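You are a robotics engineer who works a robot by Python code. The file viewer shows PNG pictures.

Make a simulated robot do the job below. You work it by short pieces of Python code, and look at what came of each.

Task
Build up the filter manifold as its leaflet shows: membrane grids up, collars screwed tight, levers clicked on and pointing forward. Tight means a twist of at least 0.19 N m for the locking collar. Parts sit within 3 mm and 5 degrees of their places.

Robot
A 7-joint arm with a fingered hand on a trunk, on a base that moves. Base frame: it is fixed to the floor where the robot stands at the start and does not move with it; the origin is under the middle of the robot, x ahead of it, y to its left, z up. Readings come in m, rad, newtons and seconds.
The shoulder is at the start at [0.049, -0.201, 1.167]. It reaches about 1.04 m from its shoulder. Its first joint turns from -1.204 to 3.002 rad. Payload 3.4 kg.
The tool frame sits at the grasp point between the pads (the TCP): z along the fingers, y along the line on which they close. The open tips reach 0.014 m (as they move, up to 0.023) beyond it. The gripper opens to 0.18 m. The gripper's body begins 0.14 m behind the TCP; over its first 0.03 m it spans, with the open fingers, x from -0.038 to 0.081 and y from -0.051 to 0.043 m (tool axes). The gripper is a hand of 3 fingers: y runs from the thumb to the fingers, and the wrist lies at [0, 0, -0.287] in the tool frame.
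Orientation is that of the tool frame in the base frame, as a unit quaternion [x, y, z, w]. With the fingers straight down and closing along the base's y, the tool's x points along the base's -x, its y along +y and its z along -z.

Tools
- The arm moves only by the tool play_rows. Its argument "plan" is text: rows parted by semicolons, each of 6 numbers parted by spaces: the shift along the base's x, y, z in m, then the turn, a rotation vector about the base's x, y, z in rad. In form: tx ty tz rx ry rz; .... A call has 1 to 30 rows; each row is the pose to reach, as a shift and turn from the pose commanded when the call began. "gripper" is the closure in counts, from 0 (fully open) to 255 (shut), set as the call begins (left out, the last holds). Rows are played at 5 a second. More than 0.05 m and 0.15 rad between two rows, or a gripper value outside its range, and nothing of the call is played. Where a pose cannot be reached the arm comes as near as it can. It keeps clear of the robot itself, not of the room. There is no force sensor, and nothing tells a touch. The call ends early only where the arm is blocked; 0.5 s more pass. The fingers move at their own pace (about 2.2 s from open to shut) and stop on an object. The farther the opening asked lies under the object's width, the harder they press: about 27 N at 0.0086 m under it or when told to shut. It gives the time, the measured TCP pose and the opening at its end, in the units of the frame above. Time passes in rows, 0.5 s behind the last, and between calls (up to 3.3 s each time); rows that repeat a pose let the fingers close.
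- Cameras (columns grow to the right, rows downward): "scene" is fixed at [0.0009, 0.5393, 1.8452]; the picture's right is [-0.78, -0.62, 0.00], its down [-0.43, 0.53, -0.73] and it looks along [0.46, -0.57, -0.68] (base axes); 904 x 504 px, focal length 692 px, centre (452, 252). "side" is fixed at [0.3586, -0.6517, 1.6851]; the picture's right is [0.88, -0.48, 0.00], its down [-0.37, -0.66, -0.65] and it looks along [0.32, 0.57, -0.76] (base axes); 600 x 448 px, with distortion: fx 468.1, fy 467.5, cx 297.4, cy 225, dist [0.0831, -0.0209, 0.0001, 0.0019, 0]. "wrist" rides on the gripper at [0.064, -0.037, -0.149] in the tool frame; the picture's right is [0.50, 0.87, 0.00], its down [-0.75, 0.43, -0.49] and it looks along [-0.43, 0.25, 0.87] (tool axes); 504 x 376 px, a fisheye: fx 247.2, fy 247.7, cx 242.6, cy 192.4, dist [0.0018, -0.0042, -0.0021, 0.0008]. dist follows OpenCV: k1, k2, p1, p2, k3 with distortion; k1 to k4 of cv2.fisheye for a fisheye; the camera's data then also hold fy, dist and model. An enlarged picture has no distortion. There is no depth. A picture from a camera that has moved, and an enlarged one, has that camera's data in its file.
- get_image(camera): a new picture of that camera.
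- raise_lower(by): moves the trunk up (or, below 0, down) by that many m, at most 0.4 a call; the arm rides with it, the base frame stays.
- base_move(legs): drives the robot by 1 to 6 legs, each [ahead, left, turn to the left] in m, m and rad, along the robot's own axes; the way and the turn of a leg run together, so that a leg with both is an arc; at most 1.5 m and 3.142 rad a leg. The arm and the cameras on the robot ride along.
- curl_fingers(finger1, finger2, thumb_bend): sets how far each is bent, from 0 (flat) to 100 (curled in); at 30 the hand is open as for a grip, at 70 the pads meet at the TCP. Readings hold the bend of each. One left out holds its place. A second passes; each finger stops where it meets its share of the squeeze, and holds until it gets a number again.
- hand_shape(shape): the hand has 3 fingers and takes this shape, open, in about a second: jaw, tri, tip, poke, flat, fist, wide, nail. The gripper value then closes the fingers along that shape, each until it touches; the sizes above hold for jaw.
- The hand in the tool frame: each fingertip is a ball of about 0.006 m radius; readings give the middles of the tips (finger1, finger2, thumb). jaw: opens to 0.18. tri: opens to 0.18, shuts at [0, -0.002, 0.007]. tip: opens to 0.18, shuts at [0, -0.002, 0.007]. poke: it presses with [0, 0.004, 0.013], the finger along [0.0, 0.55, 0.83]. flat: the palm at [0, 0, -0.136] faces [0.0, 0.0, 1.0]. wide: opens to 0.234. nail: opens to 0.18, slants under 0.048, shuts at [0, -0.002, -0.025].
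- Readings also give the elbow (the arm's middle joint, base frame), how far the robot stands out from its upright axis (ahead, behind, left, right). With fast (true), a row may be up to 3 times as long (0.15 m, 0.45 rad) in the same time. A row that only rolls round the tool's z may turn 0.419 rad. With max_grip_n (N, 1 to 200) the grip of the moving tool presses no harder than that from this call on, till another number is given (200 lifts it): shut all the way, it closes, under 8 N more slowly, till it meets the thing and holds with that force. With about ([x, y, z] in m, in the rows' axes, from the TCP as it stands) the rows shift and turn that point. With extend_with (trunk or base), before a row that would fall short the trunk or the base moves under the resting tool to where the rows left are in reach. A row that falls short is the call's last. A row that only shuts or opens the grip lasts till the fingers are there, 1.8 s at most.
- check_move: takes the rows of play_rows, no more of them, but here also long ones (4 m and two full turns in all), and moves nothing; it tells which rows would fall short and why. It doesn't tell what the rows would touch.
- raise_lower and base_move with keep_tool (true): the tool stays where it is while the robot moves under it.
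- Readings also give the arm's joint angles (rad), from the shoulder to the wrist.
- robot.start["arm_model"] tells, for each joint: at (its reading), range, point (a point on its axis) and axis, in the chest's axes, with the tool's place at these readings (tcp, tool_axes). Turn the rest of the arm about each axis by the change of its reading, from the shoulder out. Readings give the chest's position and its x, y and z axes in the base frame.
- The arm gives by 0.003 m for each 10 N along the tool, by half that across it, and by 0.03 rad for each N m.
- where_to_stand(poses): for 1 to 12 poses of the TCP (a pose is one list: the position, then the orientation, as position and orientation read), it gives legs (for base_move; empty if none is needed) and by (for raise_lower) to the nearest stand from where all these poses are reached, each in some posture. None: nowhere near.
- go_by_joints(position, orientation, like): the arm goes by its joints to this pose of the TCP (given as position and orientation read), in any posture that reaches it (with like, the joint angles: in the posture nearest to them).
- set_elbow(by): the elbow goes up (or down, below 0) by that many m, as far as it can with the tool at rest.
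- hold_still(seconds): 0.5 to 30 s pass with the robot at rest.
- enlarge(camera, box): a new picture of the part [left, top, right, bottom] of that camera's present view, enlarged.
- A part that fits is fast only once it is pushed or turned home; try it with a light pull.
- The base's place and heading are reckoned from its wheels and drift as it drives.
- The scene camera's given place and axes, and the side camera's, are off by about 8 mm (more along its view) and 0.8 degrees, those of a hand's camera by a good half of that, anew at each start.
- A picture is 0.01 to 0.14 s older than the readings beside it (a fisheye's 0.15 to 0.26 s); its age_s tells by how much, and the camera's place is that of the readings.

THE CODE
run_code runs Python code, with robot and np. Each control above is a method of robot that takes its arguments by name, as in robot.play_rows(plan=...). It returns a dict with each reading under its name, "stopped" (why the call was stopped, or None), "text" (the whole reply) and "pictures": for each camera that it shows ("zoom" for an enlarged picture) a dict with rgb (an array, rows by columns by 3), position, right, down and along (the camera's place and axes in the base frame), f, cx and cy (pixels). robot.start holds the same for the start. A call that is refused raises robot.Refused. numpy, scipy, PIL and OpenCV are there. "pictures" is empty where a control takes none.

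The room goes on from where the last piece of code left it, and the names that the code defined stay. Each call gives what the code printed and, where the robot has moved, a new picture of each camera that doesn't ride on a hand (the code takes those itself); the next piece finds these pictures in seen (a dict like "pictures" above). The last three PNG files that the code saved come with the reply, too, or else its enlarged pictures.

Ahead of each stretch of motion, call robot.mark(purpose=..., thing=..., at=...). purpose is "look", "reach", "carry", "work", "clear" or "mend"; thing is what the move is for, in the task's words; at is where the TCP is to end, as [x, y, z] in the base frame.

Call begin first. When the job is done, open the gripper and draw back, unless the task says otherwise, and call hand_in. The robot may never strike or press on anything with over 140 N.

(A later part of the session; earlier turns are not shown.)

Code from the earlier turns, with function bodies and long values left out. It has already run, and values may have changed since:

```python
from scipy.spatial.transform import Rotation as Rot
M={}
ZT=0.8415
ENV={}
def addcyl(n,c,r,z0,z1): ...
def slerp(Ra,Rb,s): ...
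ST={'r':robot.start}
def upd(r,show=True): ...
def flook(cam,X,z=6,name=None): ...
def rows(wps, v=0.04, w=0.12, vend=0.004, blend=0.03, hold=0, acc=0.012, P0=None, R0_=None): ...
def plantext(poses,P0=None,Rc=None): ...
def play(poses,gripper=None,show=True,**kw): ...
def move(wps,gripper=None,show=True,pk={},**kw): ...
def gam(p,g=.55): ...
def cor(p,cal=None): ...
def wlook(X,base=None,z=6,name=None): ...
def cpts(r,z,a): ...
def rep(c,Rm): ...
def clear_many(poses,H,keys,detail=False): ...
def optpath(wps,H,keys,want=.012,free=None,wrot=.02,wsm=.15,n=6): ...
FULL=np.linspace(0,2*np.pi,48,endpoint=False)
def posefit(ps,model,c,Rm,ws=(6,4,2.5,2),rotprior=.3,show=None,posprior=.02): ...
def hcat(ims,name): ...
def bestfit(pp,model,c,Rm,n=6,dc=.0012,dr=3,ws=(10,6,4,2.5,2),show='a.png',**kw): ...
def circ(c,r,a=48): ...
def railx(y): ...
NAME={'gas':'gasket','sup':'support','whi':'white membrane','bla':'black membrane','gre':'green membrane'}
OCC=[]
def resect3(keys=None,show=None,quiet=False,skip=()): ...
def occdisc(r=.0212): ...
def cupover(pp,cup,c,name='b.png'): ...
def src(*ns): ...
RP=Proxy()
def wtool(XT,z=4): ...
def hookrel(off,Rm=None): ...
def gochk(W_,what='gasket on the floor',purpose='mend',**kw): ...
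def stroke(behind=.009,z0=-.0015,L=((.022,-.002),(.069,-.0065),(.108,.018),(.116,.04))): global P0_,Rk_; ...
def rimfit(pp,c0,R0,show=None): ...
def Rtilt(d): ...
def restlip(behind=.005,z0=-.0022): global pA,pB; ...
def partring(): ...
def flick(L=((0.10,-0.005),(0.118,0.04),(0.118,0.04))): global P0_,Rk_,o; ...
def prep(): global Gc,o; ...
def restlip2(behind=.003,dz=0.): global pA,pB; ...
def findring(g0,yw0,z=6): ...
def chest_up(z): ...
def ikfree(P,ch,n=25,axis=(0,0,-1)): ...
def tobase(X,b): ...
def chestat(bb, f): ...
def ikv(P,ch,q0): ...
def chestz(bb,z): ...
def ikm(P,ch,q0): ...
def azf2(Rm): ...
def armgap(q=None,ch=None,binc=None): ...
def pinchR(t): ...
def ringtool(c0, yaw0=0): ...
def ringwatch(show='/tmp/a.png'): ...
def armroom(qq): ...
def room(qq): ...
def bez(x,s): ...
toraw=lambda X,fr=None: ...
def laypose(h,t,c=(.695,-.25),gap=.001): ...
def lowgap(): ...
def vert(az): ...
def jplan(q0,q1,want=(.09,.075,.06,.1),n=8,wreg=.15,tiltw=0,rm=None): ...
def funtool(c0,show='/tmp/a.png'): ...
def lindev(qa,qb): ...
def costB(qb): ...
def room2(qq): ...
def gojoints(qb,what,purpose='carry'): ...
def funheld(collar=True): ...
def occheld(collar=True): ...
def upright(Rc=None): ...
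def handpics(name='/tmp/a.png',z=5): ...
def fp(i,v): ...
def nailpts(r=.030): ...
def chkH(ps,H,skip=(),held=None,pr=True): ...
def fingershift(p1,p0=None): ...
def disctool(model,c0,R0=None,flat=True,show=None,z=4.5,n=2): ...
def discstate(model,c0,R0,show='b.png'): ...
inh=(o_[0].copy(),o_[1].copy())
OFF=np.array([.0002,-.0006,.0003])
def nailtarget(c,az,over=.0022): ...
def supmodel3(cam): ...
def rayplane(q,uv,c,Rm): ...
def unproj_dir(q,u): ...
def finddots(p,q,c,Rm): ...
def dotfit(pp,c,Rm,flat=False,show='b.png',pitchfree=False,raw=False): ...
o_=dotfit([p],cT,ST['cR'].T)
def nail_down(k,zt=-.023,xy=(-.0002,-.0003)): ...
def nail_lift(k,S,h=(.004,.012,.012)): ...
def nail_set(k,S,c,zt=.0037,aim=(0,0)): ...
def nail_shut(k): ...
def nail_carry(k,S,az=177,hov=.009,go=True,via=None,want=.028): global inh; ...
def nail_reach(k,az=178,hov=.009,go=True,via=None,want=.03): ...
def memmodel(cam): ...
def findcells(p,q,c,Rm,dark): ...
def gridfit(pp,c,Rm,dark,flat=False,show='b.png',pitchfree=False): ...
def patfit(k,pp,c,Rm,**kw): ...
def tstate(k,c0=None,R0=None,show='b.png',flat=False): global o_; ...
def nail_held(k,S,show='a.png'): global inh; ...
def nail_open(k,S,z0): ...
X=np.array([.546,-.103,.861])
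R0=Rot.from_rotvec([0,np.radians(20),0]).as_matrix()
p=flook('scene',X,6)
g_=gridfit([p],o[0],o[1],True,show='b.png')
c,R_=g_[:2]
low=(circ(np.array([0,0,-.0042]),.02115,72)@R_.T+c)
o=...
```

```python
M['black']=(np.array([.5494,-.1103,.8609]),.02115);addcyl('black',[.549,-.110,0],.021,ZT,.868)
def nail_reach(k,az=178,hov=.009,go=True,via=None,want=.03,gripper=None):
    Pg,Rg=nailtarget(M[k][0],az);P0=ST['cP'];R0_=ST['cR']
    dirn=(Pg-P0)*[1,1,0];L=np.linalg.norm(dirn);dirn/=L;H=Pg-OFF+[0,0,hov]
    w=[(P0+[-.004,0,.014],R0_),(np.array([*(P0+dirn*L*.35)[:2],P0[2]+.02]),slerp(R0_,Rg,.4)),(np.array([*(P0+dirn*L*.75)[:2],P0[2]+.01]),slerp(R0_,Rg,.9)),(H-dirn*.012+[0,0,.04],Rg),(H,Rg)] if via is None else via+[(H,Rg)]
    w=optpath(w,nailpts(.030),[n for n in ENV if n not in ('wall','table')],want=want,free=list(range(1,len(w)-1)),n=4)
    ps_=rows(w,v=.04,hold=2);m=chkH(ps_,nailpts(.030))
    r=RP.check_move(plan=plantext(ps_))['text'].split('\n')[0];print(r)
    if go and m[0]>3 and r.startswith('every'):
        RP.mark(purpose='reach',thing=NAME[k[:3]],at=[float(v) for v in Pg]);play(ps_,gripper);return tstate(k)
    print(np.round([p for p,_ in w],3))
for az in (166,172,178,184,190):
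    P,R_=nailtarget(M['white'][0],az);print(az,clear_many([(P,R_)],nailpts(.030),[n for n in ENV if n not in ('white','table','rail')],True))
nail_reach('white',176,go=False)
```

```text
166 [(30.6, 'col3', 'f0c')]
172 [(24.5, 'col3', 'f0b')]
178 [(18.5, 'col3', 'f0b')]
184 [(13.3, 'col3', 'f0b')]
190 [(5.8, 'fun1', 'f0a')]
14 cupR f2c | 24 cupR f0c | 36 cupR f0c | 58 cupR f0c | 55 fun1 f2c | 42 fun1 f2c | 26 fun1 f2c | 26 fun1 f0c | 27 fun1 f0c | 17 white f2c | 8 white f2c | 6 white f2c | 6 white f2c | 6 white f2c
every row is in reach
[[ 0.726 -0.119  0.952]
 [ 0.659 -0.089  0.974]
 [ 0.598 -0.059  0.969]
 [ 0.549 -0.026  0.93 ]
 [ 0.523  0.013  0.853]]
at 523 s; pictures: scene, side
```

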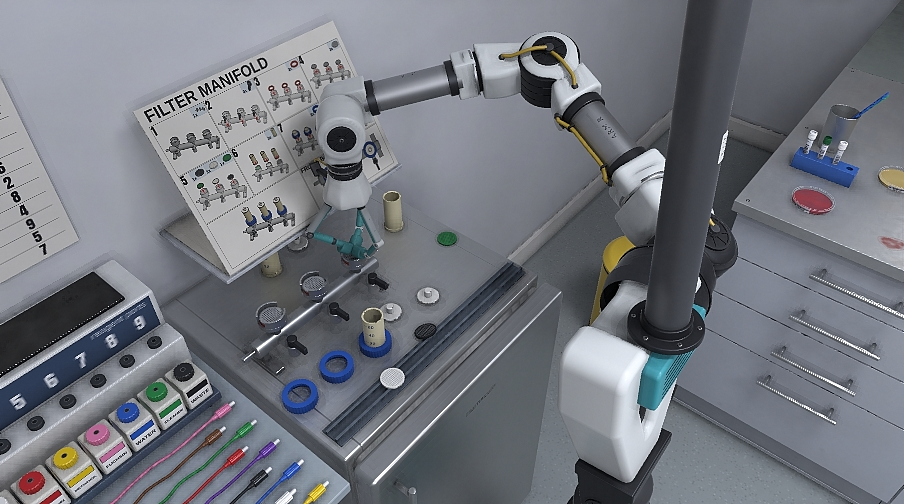

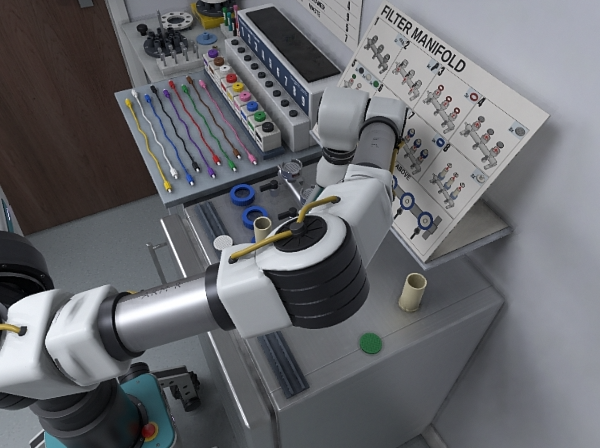

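```python
o=nail_reach('white',177,gripper=187)
if abs(o[0][2]+.013)<.003 and np.hypot(*o[0][:2])<.004: o=nail_down('white',zt=-.0225,xy=(-.0006,0))
```

```text
14 cupR f2c | 24 cupR f0c | 36 cupR f0c | 58 cupR f0c | 55 fun1 f2c | 42 fun1 f2c | 26 fun1 f2c | 26 fun1 f0c | 26 fun1 f0c | 17 white f2c | 8 white f2c | 6 white f2c | 6 white f2c | 6 white f2c
every row is in reach
t 525.9 stop None P [0.5237 0.0114 0.8554] open 0.0479 bend [64.0, 64.0, 48.0] q [2.04, 0.22, -2.03, 1.86, -1.3, 1.13, 0.5] | err mm [ 0.6 -1.3  2.1] deg [-0.    0.    0.16]
t 525.9 disc in tool [  0.9   0.5 -12.1] tilt deg [ 0.1 -0.1] ([88], 0.17) | tips over top [11.6 13.6 13.2] radius [28.6 30.4 30.1] 0.0479
t 527.2 stop None P [0.5249 0.0095 0.8448] open 0.0479 bend [64.0, 64.0, 48.0] q [2.03, 0.22, -2.04, 1.86, -1.32, 1.11, 0.5] | err mm [ 0.8 -2.   1.8] deg [-0.    0.    0.16]
t 527.2 disc in tool [ -0.5  -0.3 -23.2] tilt deg [ 0.  -0.1] ([88], 0.17) | tips over top [0.5 2.6 2.2] radius [30.2 29.5 29.3] 0.0479
at 527 s; pictures: scene, side, b.png
```

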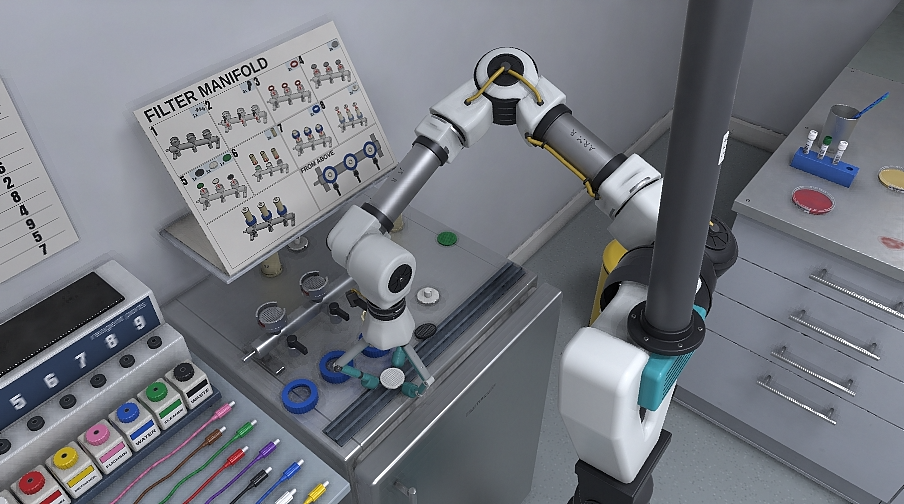

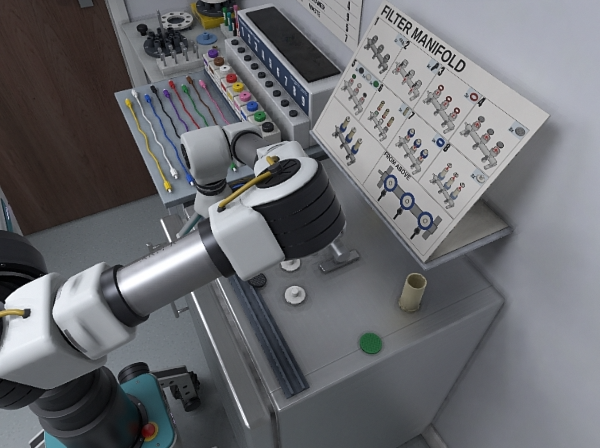

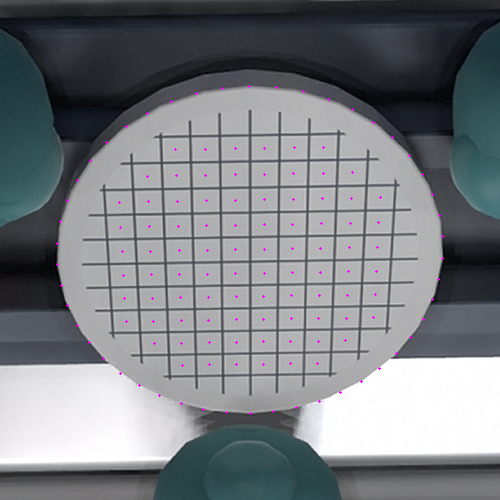

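```python
play([(ST['cP']+[0,0,.0005],ST['cR'])]*2,gripper=255,max_grip_n=5);o=tstate('white',o_[0],o_[1]);print(ST['r']['fingertips'])
o=nail_lift('white','M',h=(.003,.006,.006));print(ST['r']['fingertips'])
for i in range(2):
    upd(RP.hold_still(seconds=1),False);o=tstate('white',o_[0],o_[1]);print(ST['r']['fingertips'])
```

```text
t 528.4 stop None P [0.5256 0.0111 0.8456] open 0.0366 bend [67.0, 67.0, 48.0] q [2.03, 0.22, -2.04, 1.86, -1.32, 1.11, 0.5] | err mm [ 1.5 -0.4  2.1] deg [ 0.11 -0.03  0.16]
t 528.4 disc in tool [ -1.4  -0.3 -22.8] tilt deg [0.1 0.1] ([85], 0.17) | tips over top [2.5 2.3 3.3] radius [25.3 24.4 23.3] 0.0366
[[0.0211, 0.0113, -0.0253], [-0.0224, 0.012, -0.0251], [0.0, -0.0236, -0.026]]
t 529.2 stop None P [0.5245 0.0126 0.849 ] open 0.0364 bend [68.0, 67.0, 48.0] q [2.03, 0.22, -2.04, 1.86, -1.31, 1.12, 0.5] | err mm [ 0.4  1.1 -0.5] deg [-0.    0.    0.16]
t 529.2 disc in tool [ -1.3  -0.9 -22.2] tilt deg [0.7 0.5] ([85], 0.17) | tips over top [3.5 2.3 4.2] radius [25.1 23.  22.6] 0.0364
[[0.0206, 0.0112, -0.0257], [-0.0203, 0.0121, -0.0248], [0.0, -0.0236, -0.026]]
t 530.2 disc in tool [ -1.1  -1.1 -22. ] tilt deg [1.1 0.1] ([85], 0.19) | tips over top [3.8 2.3 4.2] radius [24.9 23.4 22.5] 0.0364
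[[0.0206, 0.0112, -0.0257], [-0.0203, 0.0121, -0.0248], [0.0, -0.0236, -0.026]]
ambiguous wrist [[33.3, 1.0, 1.0], [34.5, 1.0, 0.0]]
t 531.2 disc in tool [ -1.2  -0.6 -17.6] tilt deg [-0.1 -0.1] ([33], 0.21) | tips over top [6.6 6.7 7.1] radius [11.6 10.8 10.9] 0.0108
[[0.0091, 0.0046, -0.0242], [-0.0101, 0.0056, -0.0243], [-0.0003, -0.0115, -0.0248]]
at 531 s; pictures: scene, side, b.png
```

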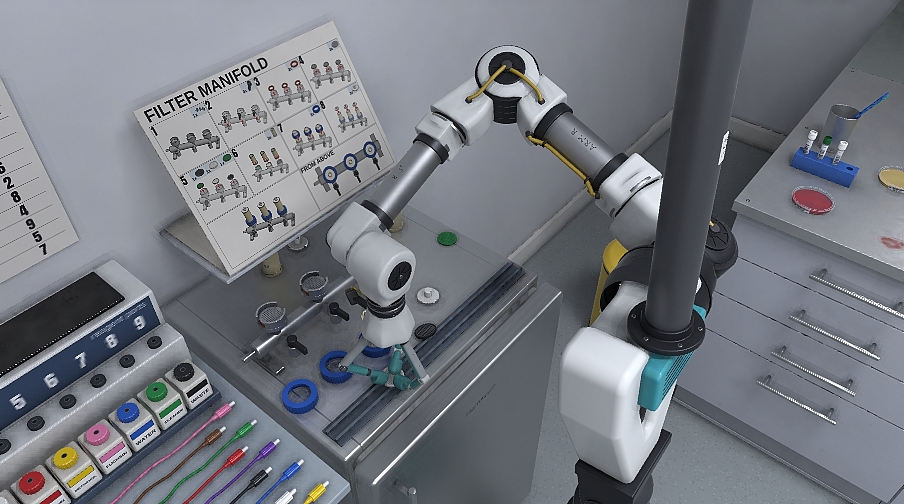

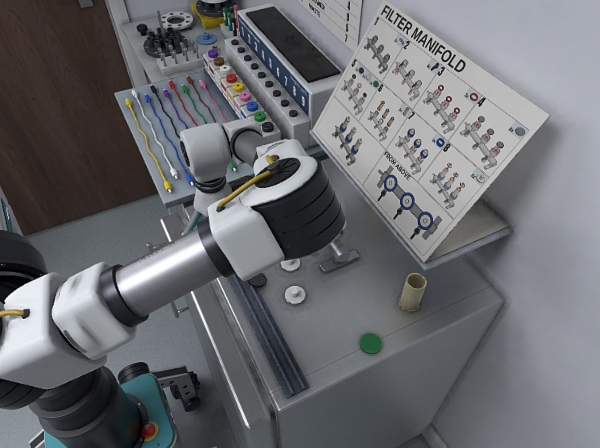

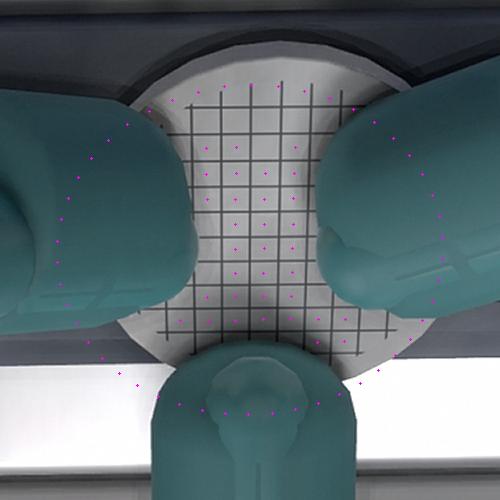

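```python
print(ST['r']['t'],ST['r']['fingertips'])
X=M['white'][0]
hcat([gam(flook('scene',X,6),.7),gam(wtool(np.array([0,0,-.018]),3),.8)],'/tmp/a.png')
def nailpts2(r):
    P,R_,N=nailpts(r);R_=R_.copy()
    for i in range(3):
        idx=[j for j,n in enumerate(N) if n=='f%dc'%i];R_[idx]=np.linspace(.0075,.006,len(idx))
    return P,R_,N
for az in (142,145,148,151,154):
    P=np.array([X[0],X[1],X[2]-.0271]);print(az,[clear_many([(P,vert(az))],nailpts2(r),ks,True) for r in (.030,.025) for ks in (['rail'],[n for n in ENV if n not in ('white','table','rail')])])
```

```text
531.2 [[0.0091, 0.0046, -0.0242], [-0.0101, 0.0056, -0.0243], [-0.0003, -0.0115, -0.0248]]
142 [[(-0.3, 'rail', 'f0c')], [(25.1, 'col2', 'f2c')], [(0.2, 'rail', 'f0c')], [(28.6, 'col2', 'f2b')]]
145 [[(1.2, 'rail', 'f0c')], [(25.2, 'col2', 'f2c')], [(1.4, 'rail', 'f0c')], [(28.7, 'col2', 'f2b')]]
148 [[(2.7, 'rail', 'f0c')], [(25.5, 'col2', 'f2c')], [(2.7, 'rail', 'f0c')], [(29.0, 'col2', 'f2b')]]
151 [[(1.3, 'rail', 'f0c')], [(26.1, 'col2', 'f2c')], [(1.5, 'rail', 'f0c')], [(29.5, 'col2', 'f2b')]]
154 [[(-0.2, 'rail', 'f0c')], [(26.8, 'col2', 'f2c')], [(0.3, 'rail', 'f0c')], [(30.1, 'col2', 'f2b')]]
at 531 s; pictures: a.png
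```

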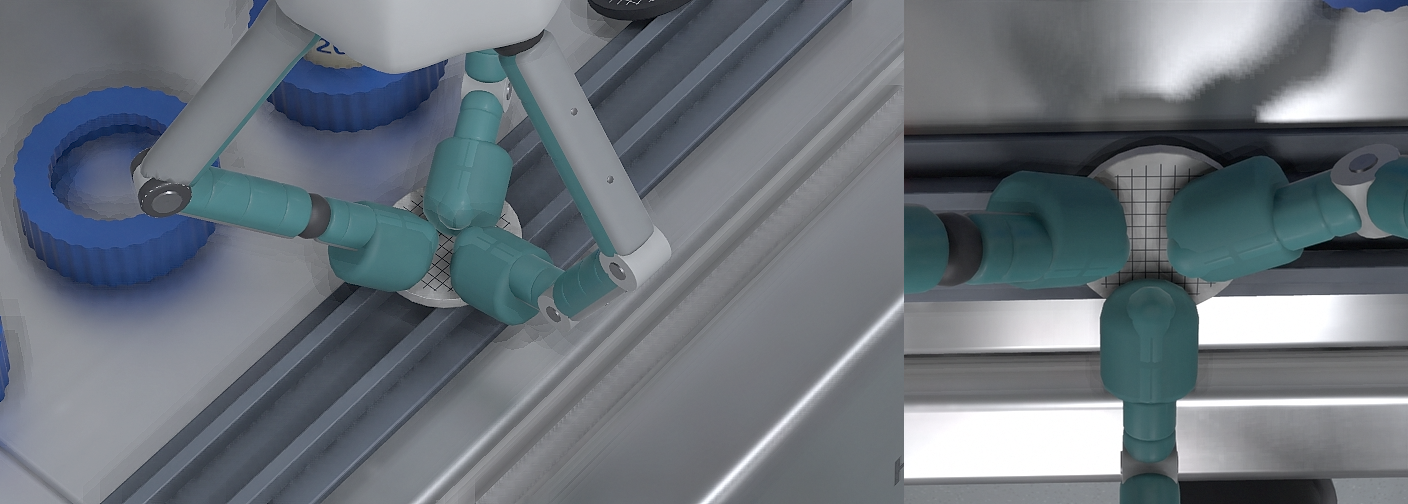

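```python
P0=ST['cP'].copy();Rg=vert(148)
RP.mark(purpose='mend',thing='white membrane',at=[float(X[0]),float(X[1]),float(X[2]-.0271)])
play([(P0+[0,0,.005],slerp(ST['cR'],Rg,.05))])
move([(np.array([X[0],X[1],X[2]-.013])-OFF,Rg)],gripper=187,w=.13,hold=2)
o=tstate('white')
p=flook('scene',X);c,R_,s=gridfit([p],X,np.eye(3),False,flat=True,show=None);C=cor(p)['position'];c=C+(c-C)*(X[2]-C[2])/(c[2]-C[2]);print('white',c,(c-X)*1000,'off rail centre',(c[0]-railx(c[1]))*1000,s)
```

```text
t 532.2 stop None P [0.5249 0.0101 0.8557] open 0.0004 bend [75.0, 75.0, 49.0] q [2.04, 0.23, -2.03, 1.86, -1.3, 1.13, 0.52] | err mm [ 0.8 -1.4  1.2] deg [0.18 0.18 0.05]
t 534.3 stop None P [0.5237 0.0098 0.8552] open 0.0476 bend [64.0, 64.0, 48.0] q [2.09, 0.2, -2.09, 1.87, -1.25, 1.07, 0.99] | err mm [ 0.6 -2.9  1.6] deg [0.22 0.14 0.19]
ambiguous wrist [[76.7, 0.0, 0.0], [77.9, 1.0, -1.0]]
t 534.3 disc in tool [  3.9  -2.4 -12.5] tilt deg [-0.1  0. ] ([79], 0.26) | tips over top [12.6 12.6 11.6] radius [28.3 33.8 27.7] 0.0476
ambiguous scene [[64.4, 1.0, 0.0], [65.3, 1.0, -1.0]]
white [0.5261 0.0098 0.8669] [ 2.8054 -2.3043  0.    ] off rail centre 2.8507381962595835 ([66], 0.11)
at 534 s; pictures: scene, side, b.png
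```

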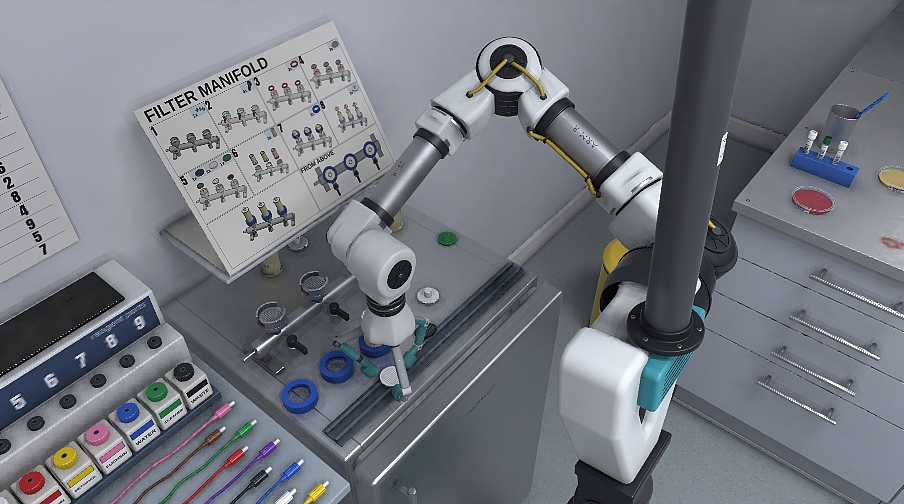

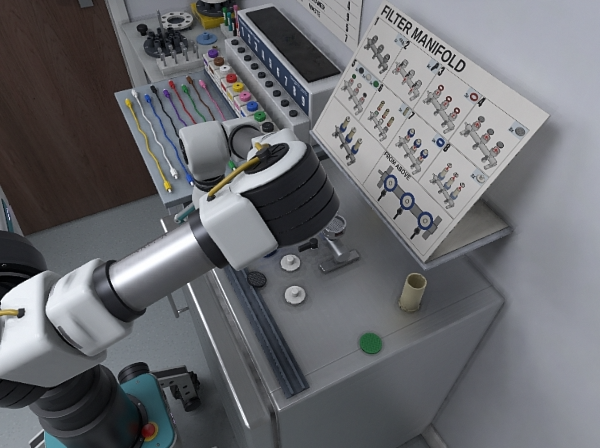

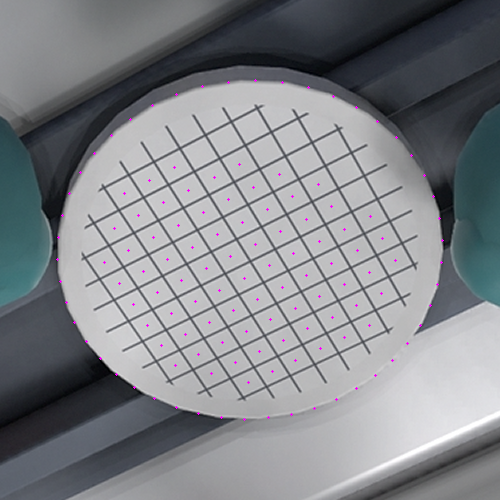

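```python
M['white']=(c.copy(),.02115);addcyl('white',c,.02115,.8628,.867)
xy=(ST['cR'].T@np.array([.0019,-.001,0]))[:2]
o=nail_down('white',zt=-.0268,xy=tuple(xy));print(xy*1000)
print(ST['r']['fingertips'])
hcat([gam(flook('scene',c,6),.7),gam(wtool(np.array([0,0,-.025]),3),.7)],'/tmp/a.png')
```

```text
t 535.6 stop None P [0.5259 0.0107 0.8399] open 0.0476 bend [64.0, 64.0, 48.0] q [2.07, 0.2, -2.1, 1.86, -1.28, 1.06, 0.99] | err mm [ 0.8 -0.6  0.5] deg [0.22 0.14 0.29]
t 535.6 disc in tool [  2.2  -0.6 -26.7] tilt deg [-0.2  0.1] ([88], 0.11) | tips over top [-1.6 -1.5 -2.6] radius [28.8 31.4 29.3] 0.0476
[ 1.7749 -1.2081]
[[0.0267, 0.0145, -0.0251], [-0.0255, 0.0143, -0.0251], [0.0, -0.0298, -0.0242]]
at 536 s; pictures: scene, side, b.png, a.png
```

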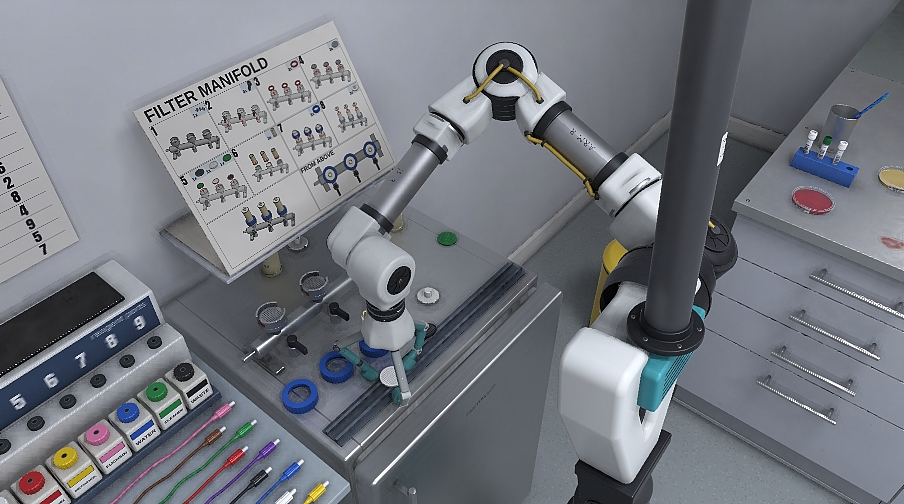

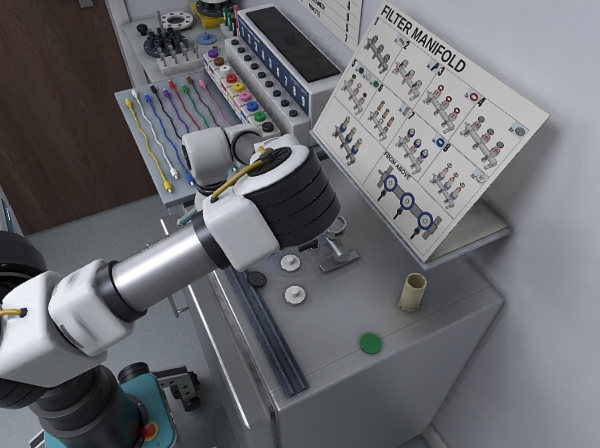

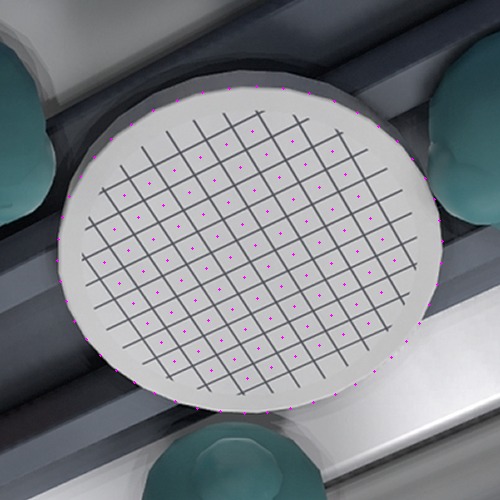

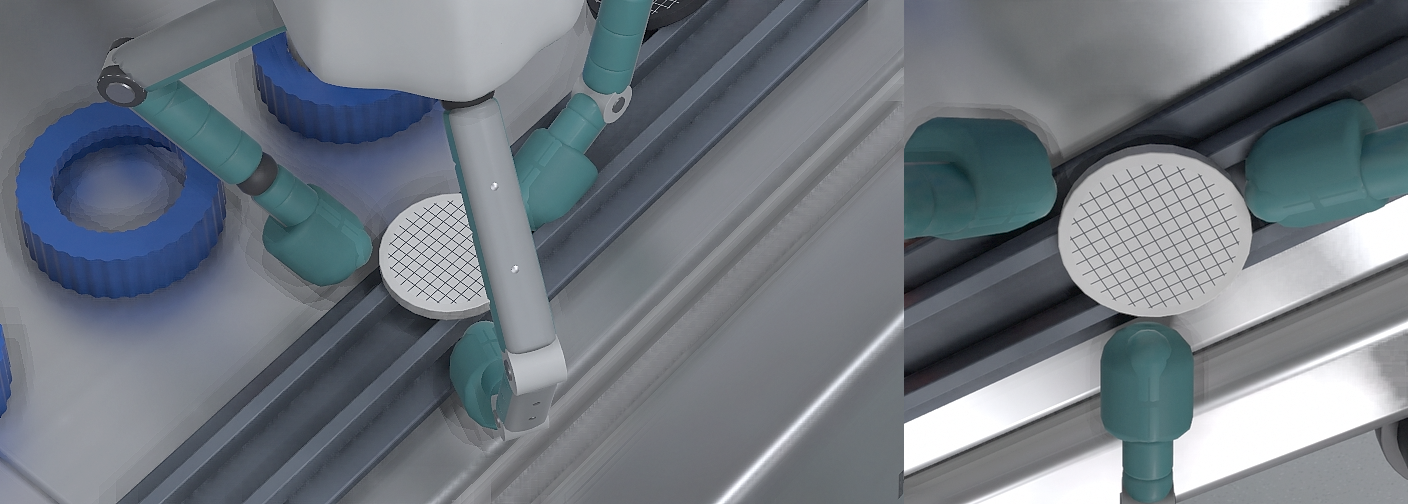

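```python
play([(ST['cP']+[0,0,-.0006],ST['cR'])]*2,gripper=255,max_grip_n=5);o=tstate('white',o_[0]*[.3,.3,1],o_[1]);print(ST['r']['fingertips'])
o=nail_lift('white','M',h=(.004,.008,.008));print(ST['r']['fingertips'])
upd(RP.hold_still(seconds=2),False);o=tstate('white',o_[0],o_[1]);print(ST['r']['fingertips'])
```

```text
t 536.8 stop None P [0.5259 0.0094 0.8393] open 0.04 bend [66.0, 66.0, 48.0] q [2.07, 0.2, -2.1, 1.86, -1.28, 1.05, 0.99] | err mm [ 0.8 -1.9  0.5] deg [0.22 0.14 0.29]
t 536.8 disc in tool [ -0.9   0.6 -28.3] tilt deg [-0.4 -0. ] ([86], 0.11) | tips over top [-3.9 -2.5 -2.9] radius [25.7 25.2 27. ] 0.04
[[0.0218, 0.0126, -0.0244], [-0.0231, 0.0125, -0.0256], [0.0002, -0.0264, -0.0256]]
t 537.7 stop None P [0.5252 0.01   0.8478] open 0.0396 bend [66.0, 66.0, 48.0] q [2.08, 0.2, -2.09, 1.86, -1.27, 1.06, 0.99] | err mm [ 0.1 -1.3  1. ] deg [0.22 0.14 0.29]
t 537.7 disc in tool [ -0.8   0.5 -28.1] tilt deg [ 0.1 -0.8] ([88], 0.1) | tips over top [-3.4 -3.  -2.3] radius [25.7 25.2 25.7] 0.0396
[[0.0218, 0.0126, -0.0244], [-0.0227, 0.0131, -0.0254], [0.0004, -0.0251, -0.026]]
t 539.7 disc in tool [ -0.7   0.4 -28.2] tilt deg [ 0.3 -0.7] ([88], 0.1) | tips over top [-3.5 -2.5 -2.2] radius [25.7 24.8 25.6] 0.0396
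[[0.0218, 0.0126, -0.0244], [-0.022, 0.0132, -0.026], [0.0004, -0.0251, -0.026]]
at 540 s; pictures: scene, side, b.png
```

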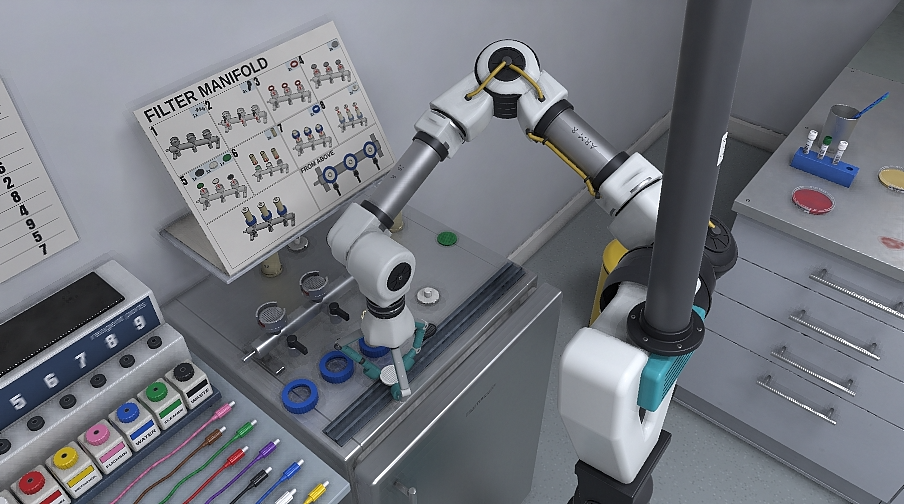

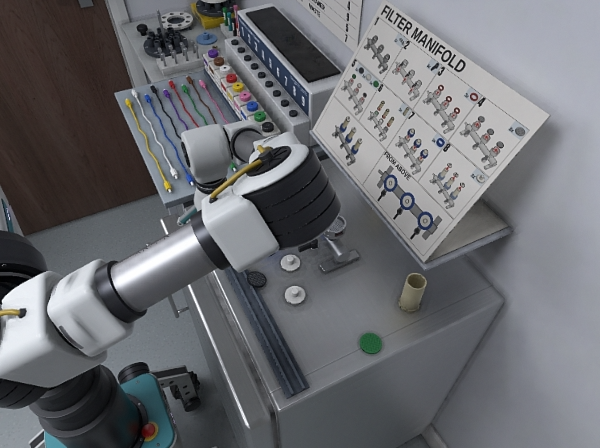

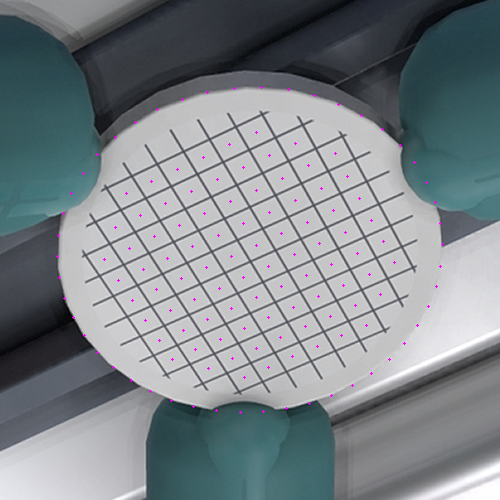

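```python
nail_carry('white','M',hov=.0145,go=False,want=.026)
```

```text
10 rail f1c | 23 rail f1c | 38 fun1 held | 23 fun1 f0c | 23 fun1 f0c | 39 fun1 f0c | 54 fun1 f0c | 59 cupM f2c | 46 cupM f2c | 34 cupM f2c | 22 cupM f2c | 13 cupM f2c | 6 cupM f2c | 2 cupM f2c | 2 cupM f2c | 2 cupM f2c
every row is in reach
[[ 0.525  0.011  0.863]
 [ 0.567  0.006  0.932]
 [ 0.627 -0.003  0.973]
 [ 0.688 -0.012  0.981]
 [ 0.73  -0.018  0.947]
 [ 0.734 -0.018  0.937]] [np.float64(148.0), np.float64(154.0), np.float64(162.0), np.float64(169.0), np.float64(177.0), np.float64(177.0)]
at 540 s; pictures: scene, side
```

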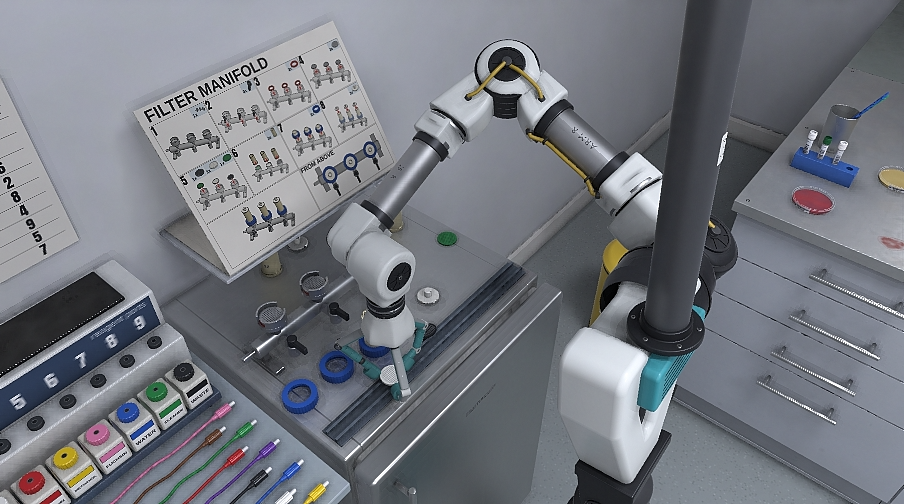

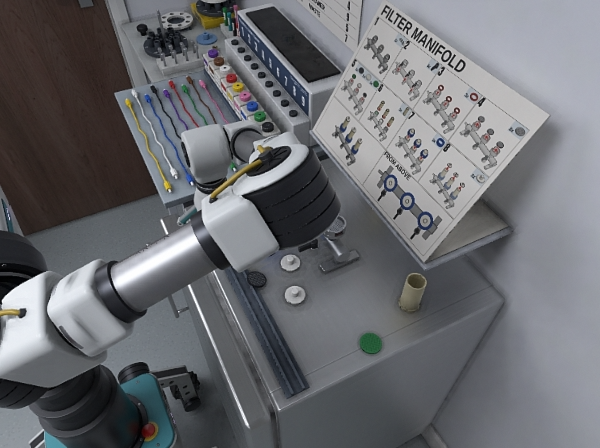

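```python
c=nail_carry('white','M',hov=.0155,want=.026)
if ST['ok']: c=nail_set('white','M',c,zt=.0105,aim=(-.0002,0))
```

```text
10 rail f1c | 23 rail f1c | 38 fun1 held | 23 fun1 f0c | 22 fun1 f0c | 37 fun1 f0c | 52 fun1 f0c | 58 cupM f2c | 45 cupM f2c | 34 cupM f2c | 23 cupM f2c | 14 cupM f2c | 6 cupM f2c | 3 cupM f2c | 3 cupM f2c | 3 cupM f2c
every row is in reach
t 543.0 stop None P [ 0.7343 -0.0195  0.9397] open 0.0391 bend [67.0, 66.0, 48.0] q [2.0, 0.22, -1.96, 1.22, -1.18, 1.4, -0.09] | err mm [ 0.4 -1.1  1.4] deg [-0.13 -0.15  0.02]
t 543.0 disc in tool [ -0.9   0.3 -28.1] tilt deg [-1.4  0.6] ([88], 0.11) | tips over top [-3.9 -2.6 -3.3] radius [25.8 24.8 25.6] 0.0391
resect 0.77 ['lid1 46/48', 'cupM 26/34', 'cupR 17/40', 'green 47/48', 'cupL 12/29', 'lid2 24/24'] true-cmd mm [-0.5 -0.6  1. ] deg [-0.25 -0.04 -0.06] true-read [-0.9  0.5 -0.4]
ambiguous scene [[13.0, -1.0, 1.0], [13.2, 0.0, 1.0]]
wrist only [-0.8  0.3 16. ] ([88, 14], 2.51) tilt [-0.9  0.8]
resect 0.77 ['lid1 46/48', 'cupM 25/34', 'cupR 17/40', 'green 47/48', 'cupL 13/29', 'lid2 24/24'] true-cmd mm [-0.5 -0.6  0.9] deg [-0.26 -0.03 -0.06] true-read [-1.   0.5 -0.5]
ambiguous scene [[16.0, 1.0, 1.0], [17.2, 0.0, 1.0]]
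wrist only [-0.8  0.4 15.9] ([88, 18], 2.69) tilt [-0.6  0.9]
resect 0.78 ['lid1 46/48', 'cupM 26/34', 'cupR 18/40', 'green 47/48', 'cupL 14/29', 'lid2 24/24'] true-cmd mm [-0.5 -0.6  0.9] deg [-0.25 -0.03 -0.06] true-read [-0.9  0.5 -0.4]
ambiguous scene [[15.0, -1.0, 1.0], [16.2, 0.0, 1.0]]
wrist only [-0.8  0.3 16. ] ([88, 17], 2.66) tilt [-0.7  0.9]
to cup mm [-1.6  0.3 14.7]
at 543 s; pictures: scene, side, a.png, b.png
```

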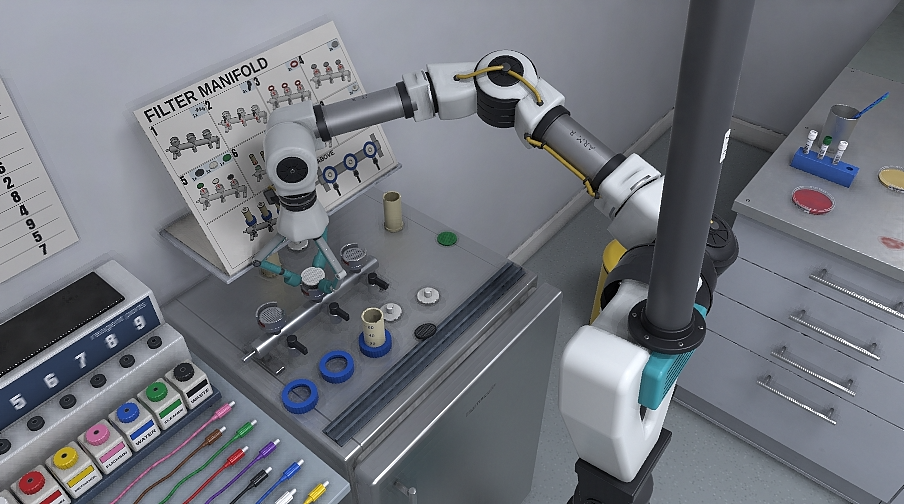

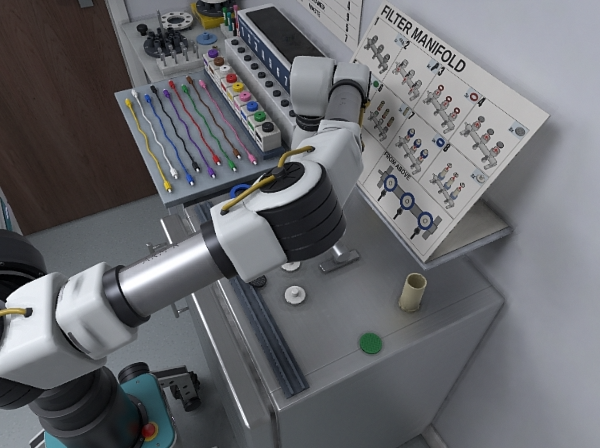

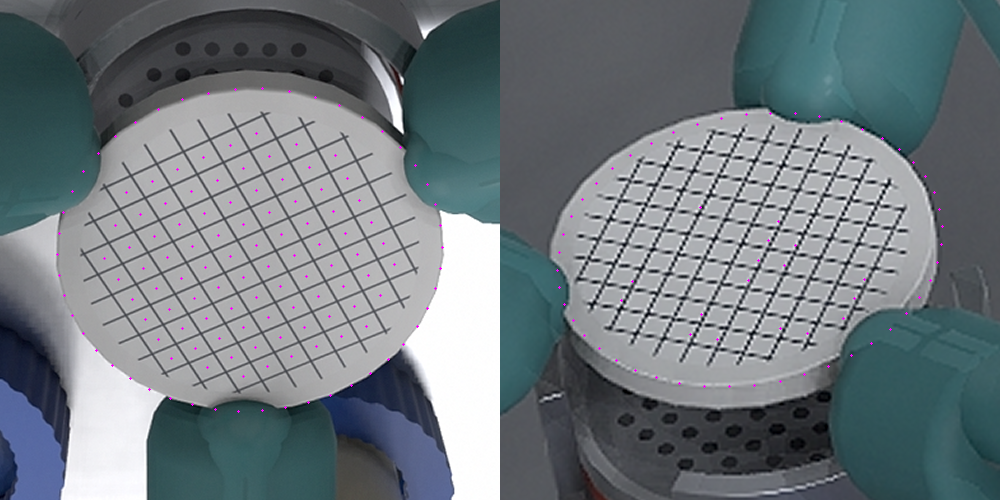

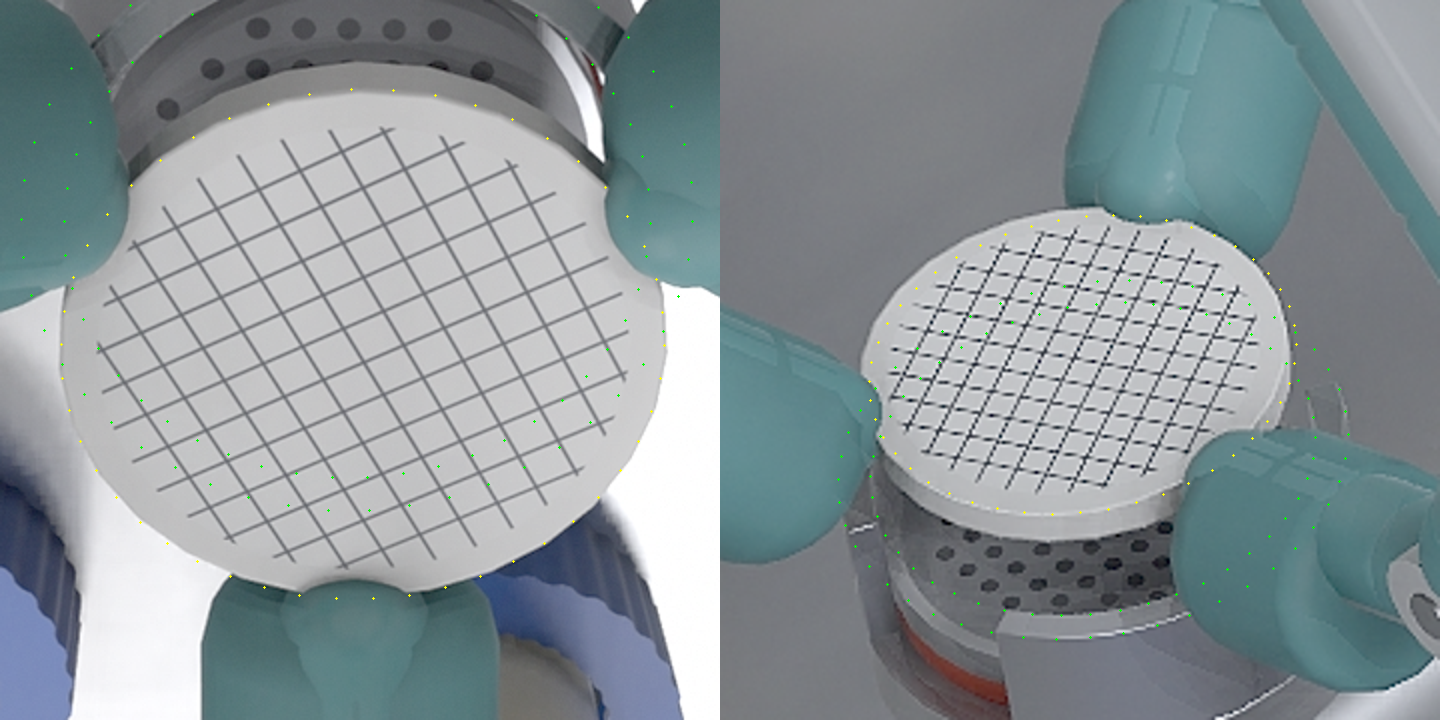

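```python
def edgescene(c0,R0_,show=None):
    p=flook('scene',c0);o=posefit([p],memmodel,c0,R0_,ws=(6,4,2.5,2),rotprior=1e-4,posprior=np.array([.02,.02,1e-5]),show=show);return p,o
_nh=nail_held
def nail_held(k,S,show='a.png'):
    global inh
    if k.startswith('sup'): return _nh(k,S,show)
    o=tstate(k,o_[0],o_[1],show=None);inh=(o[0].copy(),o[1].copy());occdisc();cup=M['cup'+S][0]
    for i in range(3):
        resect3();c0=ST['tP']+ST['tR']@inh[0];R0_=ST['tR']@inh[1];p,o=edgescene(c0,R0_,show)
        d=np.linalg.norm(o[0]-c0);print('wrist',((c0-cup)*1000).round(1),'scene',((o[0]-cup)*1000).round(1),o[2],'tilt',np.degrees(R0_[:2,2]).round(1))
        if d<.0012: break
    ST['ok']=d<.0012;c=c0*.7+o[0]*.3;cupover([wlook(c0,z=4.5),p],cup,c);return c
def nail_open(k,S,z0):
    RP.mark(purpose='clear',thing=NAME[k[:3]]+' in cup '+S,at=[float(v) for v in ST['cP']])
    play([(ST['cP'],ST['cR'])],gripper=187);OCC[:]=[];cup=M['cup'+S][0]
    resect3();c0=cup+[0,0,z0];hcat([gam(wlook(c0,z=4.5),.8),gam(flook('scene',c0),.8)],'/tmp/a.png')
    c,Rm,s=patfit(k,[wlook(c0,z=4.5)],c0,np.eye(3),show='c.png');print('in cup',S,((c-cup)*1000).round(1),'tilt',np.degrees(Rm[:2,2]).round(1),s)
c=nail_held('white','M')
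if ST['ok']: c=nail_set('white','M',c,zt=.0103,aim=(-.0002,0))
```

```text
t 543.0 disc in tool [ -0.9   0.3 -28.1] tilt deg [-1.4  0.6] ([88], 0.1) | tips over top [-3.9 -2.6 -3.3] radius [25.8 24.8 25.6] 0.0391
resect 0.78 ['lid1 46/48', 'cupM 26/34', 'cupR 18/40', 'green 47/48', 'cupL 12/29', 'lid2 24/24'] true-cmd mm [-0.5 -0.6  0.9] deg [-0.26 -0.03 -0.06] true-read [-0.9  0.5 -0.5]
wrist [-0.8  0.3 15.9] scene [-1.6  1.4 15.9] (40, 0.95) tilt [-1.4  0.8]
resect 0.78 ['lid1 46/48', 'cupM 26/34', 'cupR 19/40', 'green 47/48', 'cupL 12/29', 'lid2 24/24'] true-cmd mm [-0.5 -0.6  1. ] deg [-0.25 -0.04 -0.06] true-read [-0.9  0.5 -0.4]
wrist [-0.8  0.3 16. ] scene [-1.7  1.5 16. ] (40, 0.95) tilt [-1.4  0.8]
resect 0.78 ['lid1 46/48', 'cupM 26/34', 'cupR 19/40', 'green 47/48', 'cupL 13/29', 'lid2 24/24'] true-cmd mm [-0.5 -0.6  0.9] deg [-0.25 -0.03 -0.06] true-read [-0.9  0.5 -0.4]
wrist [-0.8  0.3 16. ] scene [-1.6  1.4 16. ] (40, 0.95) tilt [-1.4  0.8]
at 543 s; pictures: a.png, b.png
```

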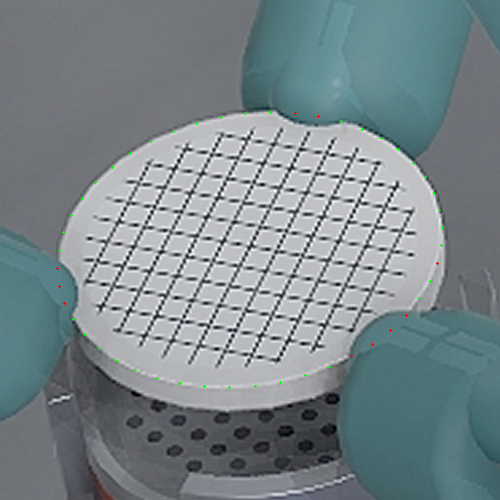

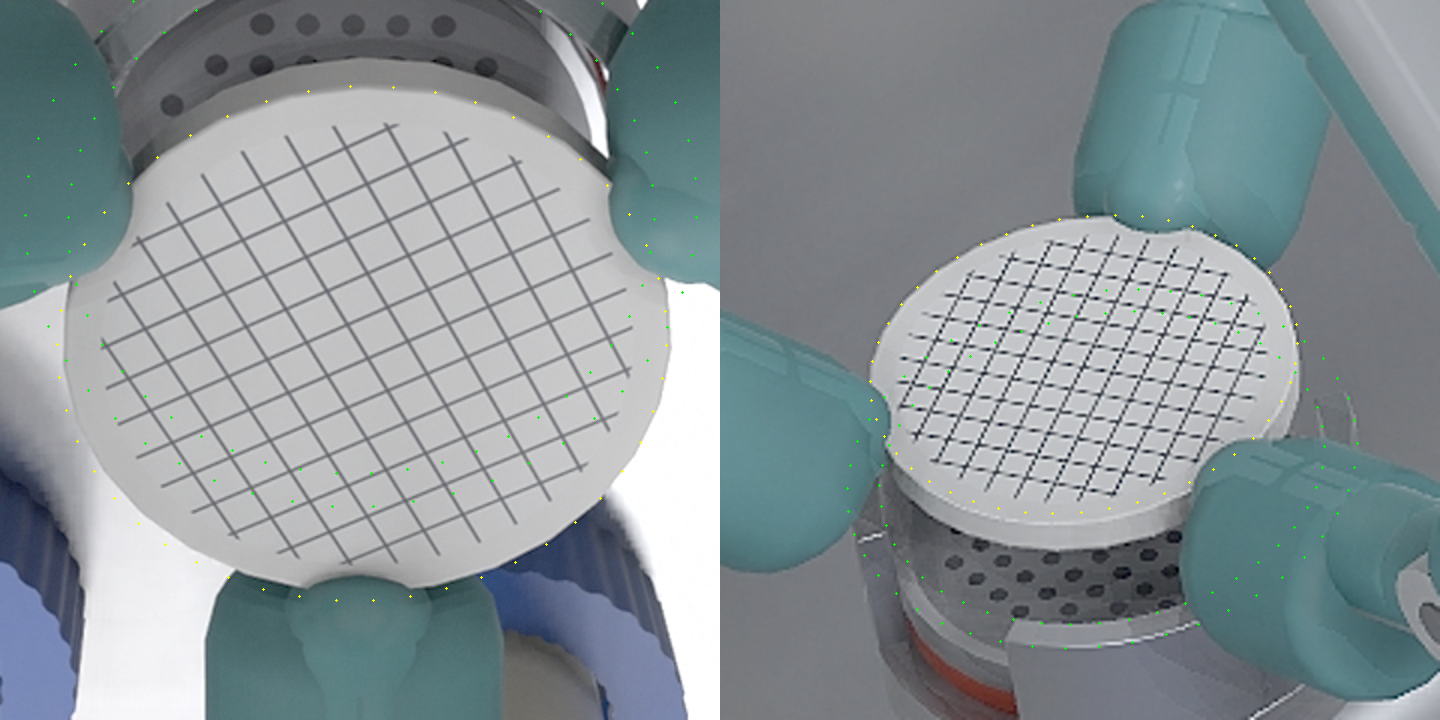

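```python
def nail_held(k,S,show='a.png'):
    global inh
    o=tstate(k,o_[0],o_[1],show=None);inh=(o[0].copy(),o[1].copy());occdisc();cup=M['cup'+S][0]
    for i in range(3):
        resect3();c0=ST['tP']+ST['tR']@inh[0];R0_=ST['tR']@inh[1];p,o=edgescene(c0,R0_,show);pw=wlook(c0,z=4.5)
        a=c0-cor(pw)['position'];a/=a[2];b=o[0]-cor(p)['position'];b/=b[2];dz=-((c0-o[0])@(a-b))/((a-b)@(a-b)+.5)
        cw,cs=c0+a*dz,o[0]+b*dz;d=np.linalg.norm(cw-cs);print('wrist',((cw-cup)*1000).round(1),'scene',((cs-cup)*1000).round(1),'dz %.1f'%(dz*1000),o[2],'tilt',np.degrees(R0_[:2,2]).round(1))
        if d<.0011 and abs(dz)<.0012: break
    ST['ok']=d<.0011 and abs(dz)<.0012;c=cw*.6+cs*.4;cupover([pw,p],cup,c);return c
c=M['cupM'][0]+[-.0011,.0006,.0153]
c=nail_set('white','M',c,zt=.0103,aim=(-.0002,0))
```

```text
t 544.1 stop None P [ 0.7357 -0.0203  0.9352] open 0.0391 bend [67.0, 66.0, 48.0] q [1.99, 0.22, -1.96, 1.22, -1.18, 1.4, -0.09] | err mm [ 0.9 -1.3  1.9] deg [-0.17 -0.26  0.02]
t 544.1 disc in tool [ -0.9   0.3 -28.1] tilt deg [-1.4  0.6] ([88], 0.1) | tips over top [-3.9 -2.6 -3.3] radius [25.8 24.8 25.6] 0.0391
resect 0.75 ['lid1 44/48', 'cupM 23/34', 'cupR 16/37', 'green 48/48', 'cupL 10/27', 'lid2 20/20'] true-cmd mm [ 0.1 -0.2  0.8] deg [-0.29 -0.19 -0.06] true-read [-0.8  1.1 -1.1]
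wrist [ 0.4  0.1 10.3] scene [ 0.3  0.3 10.3] dz -0.5 (40, 0.95) tilt [-1.6  0.9]
at 544 s; pictures: scene, side, a.png, b.png
```

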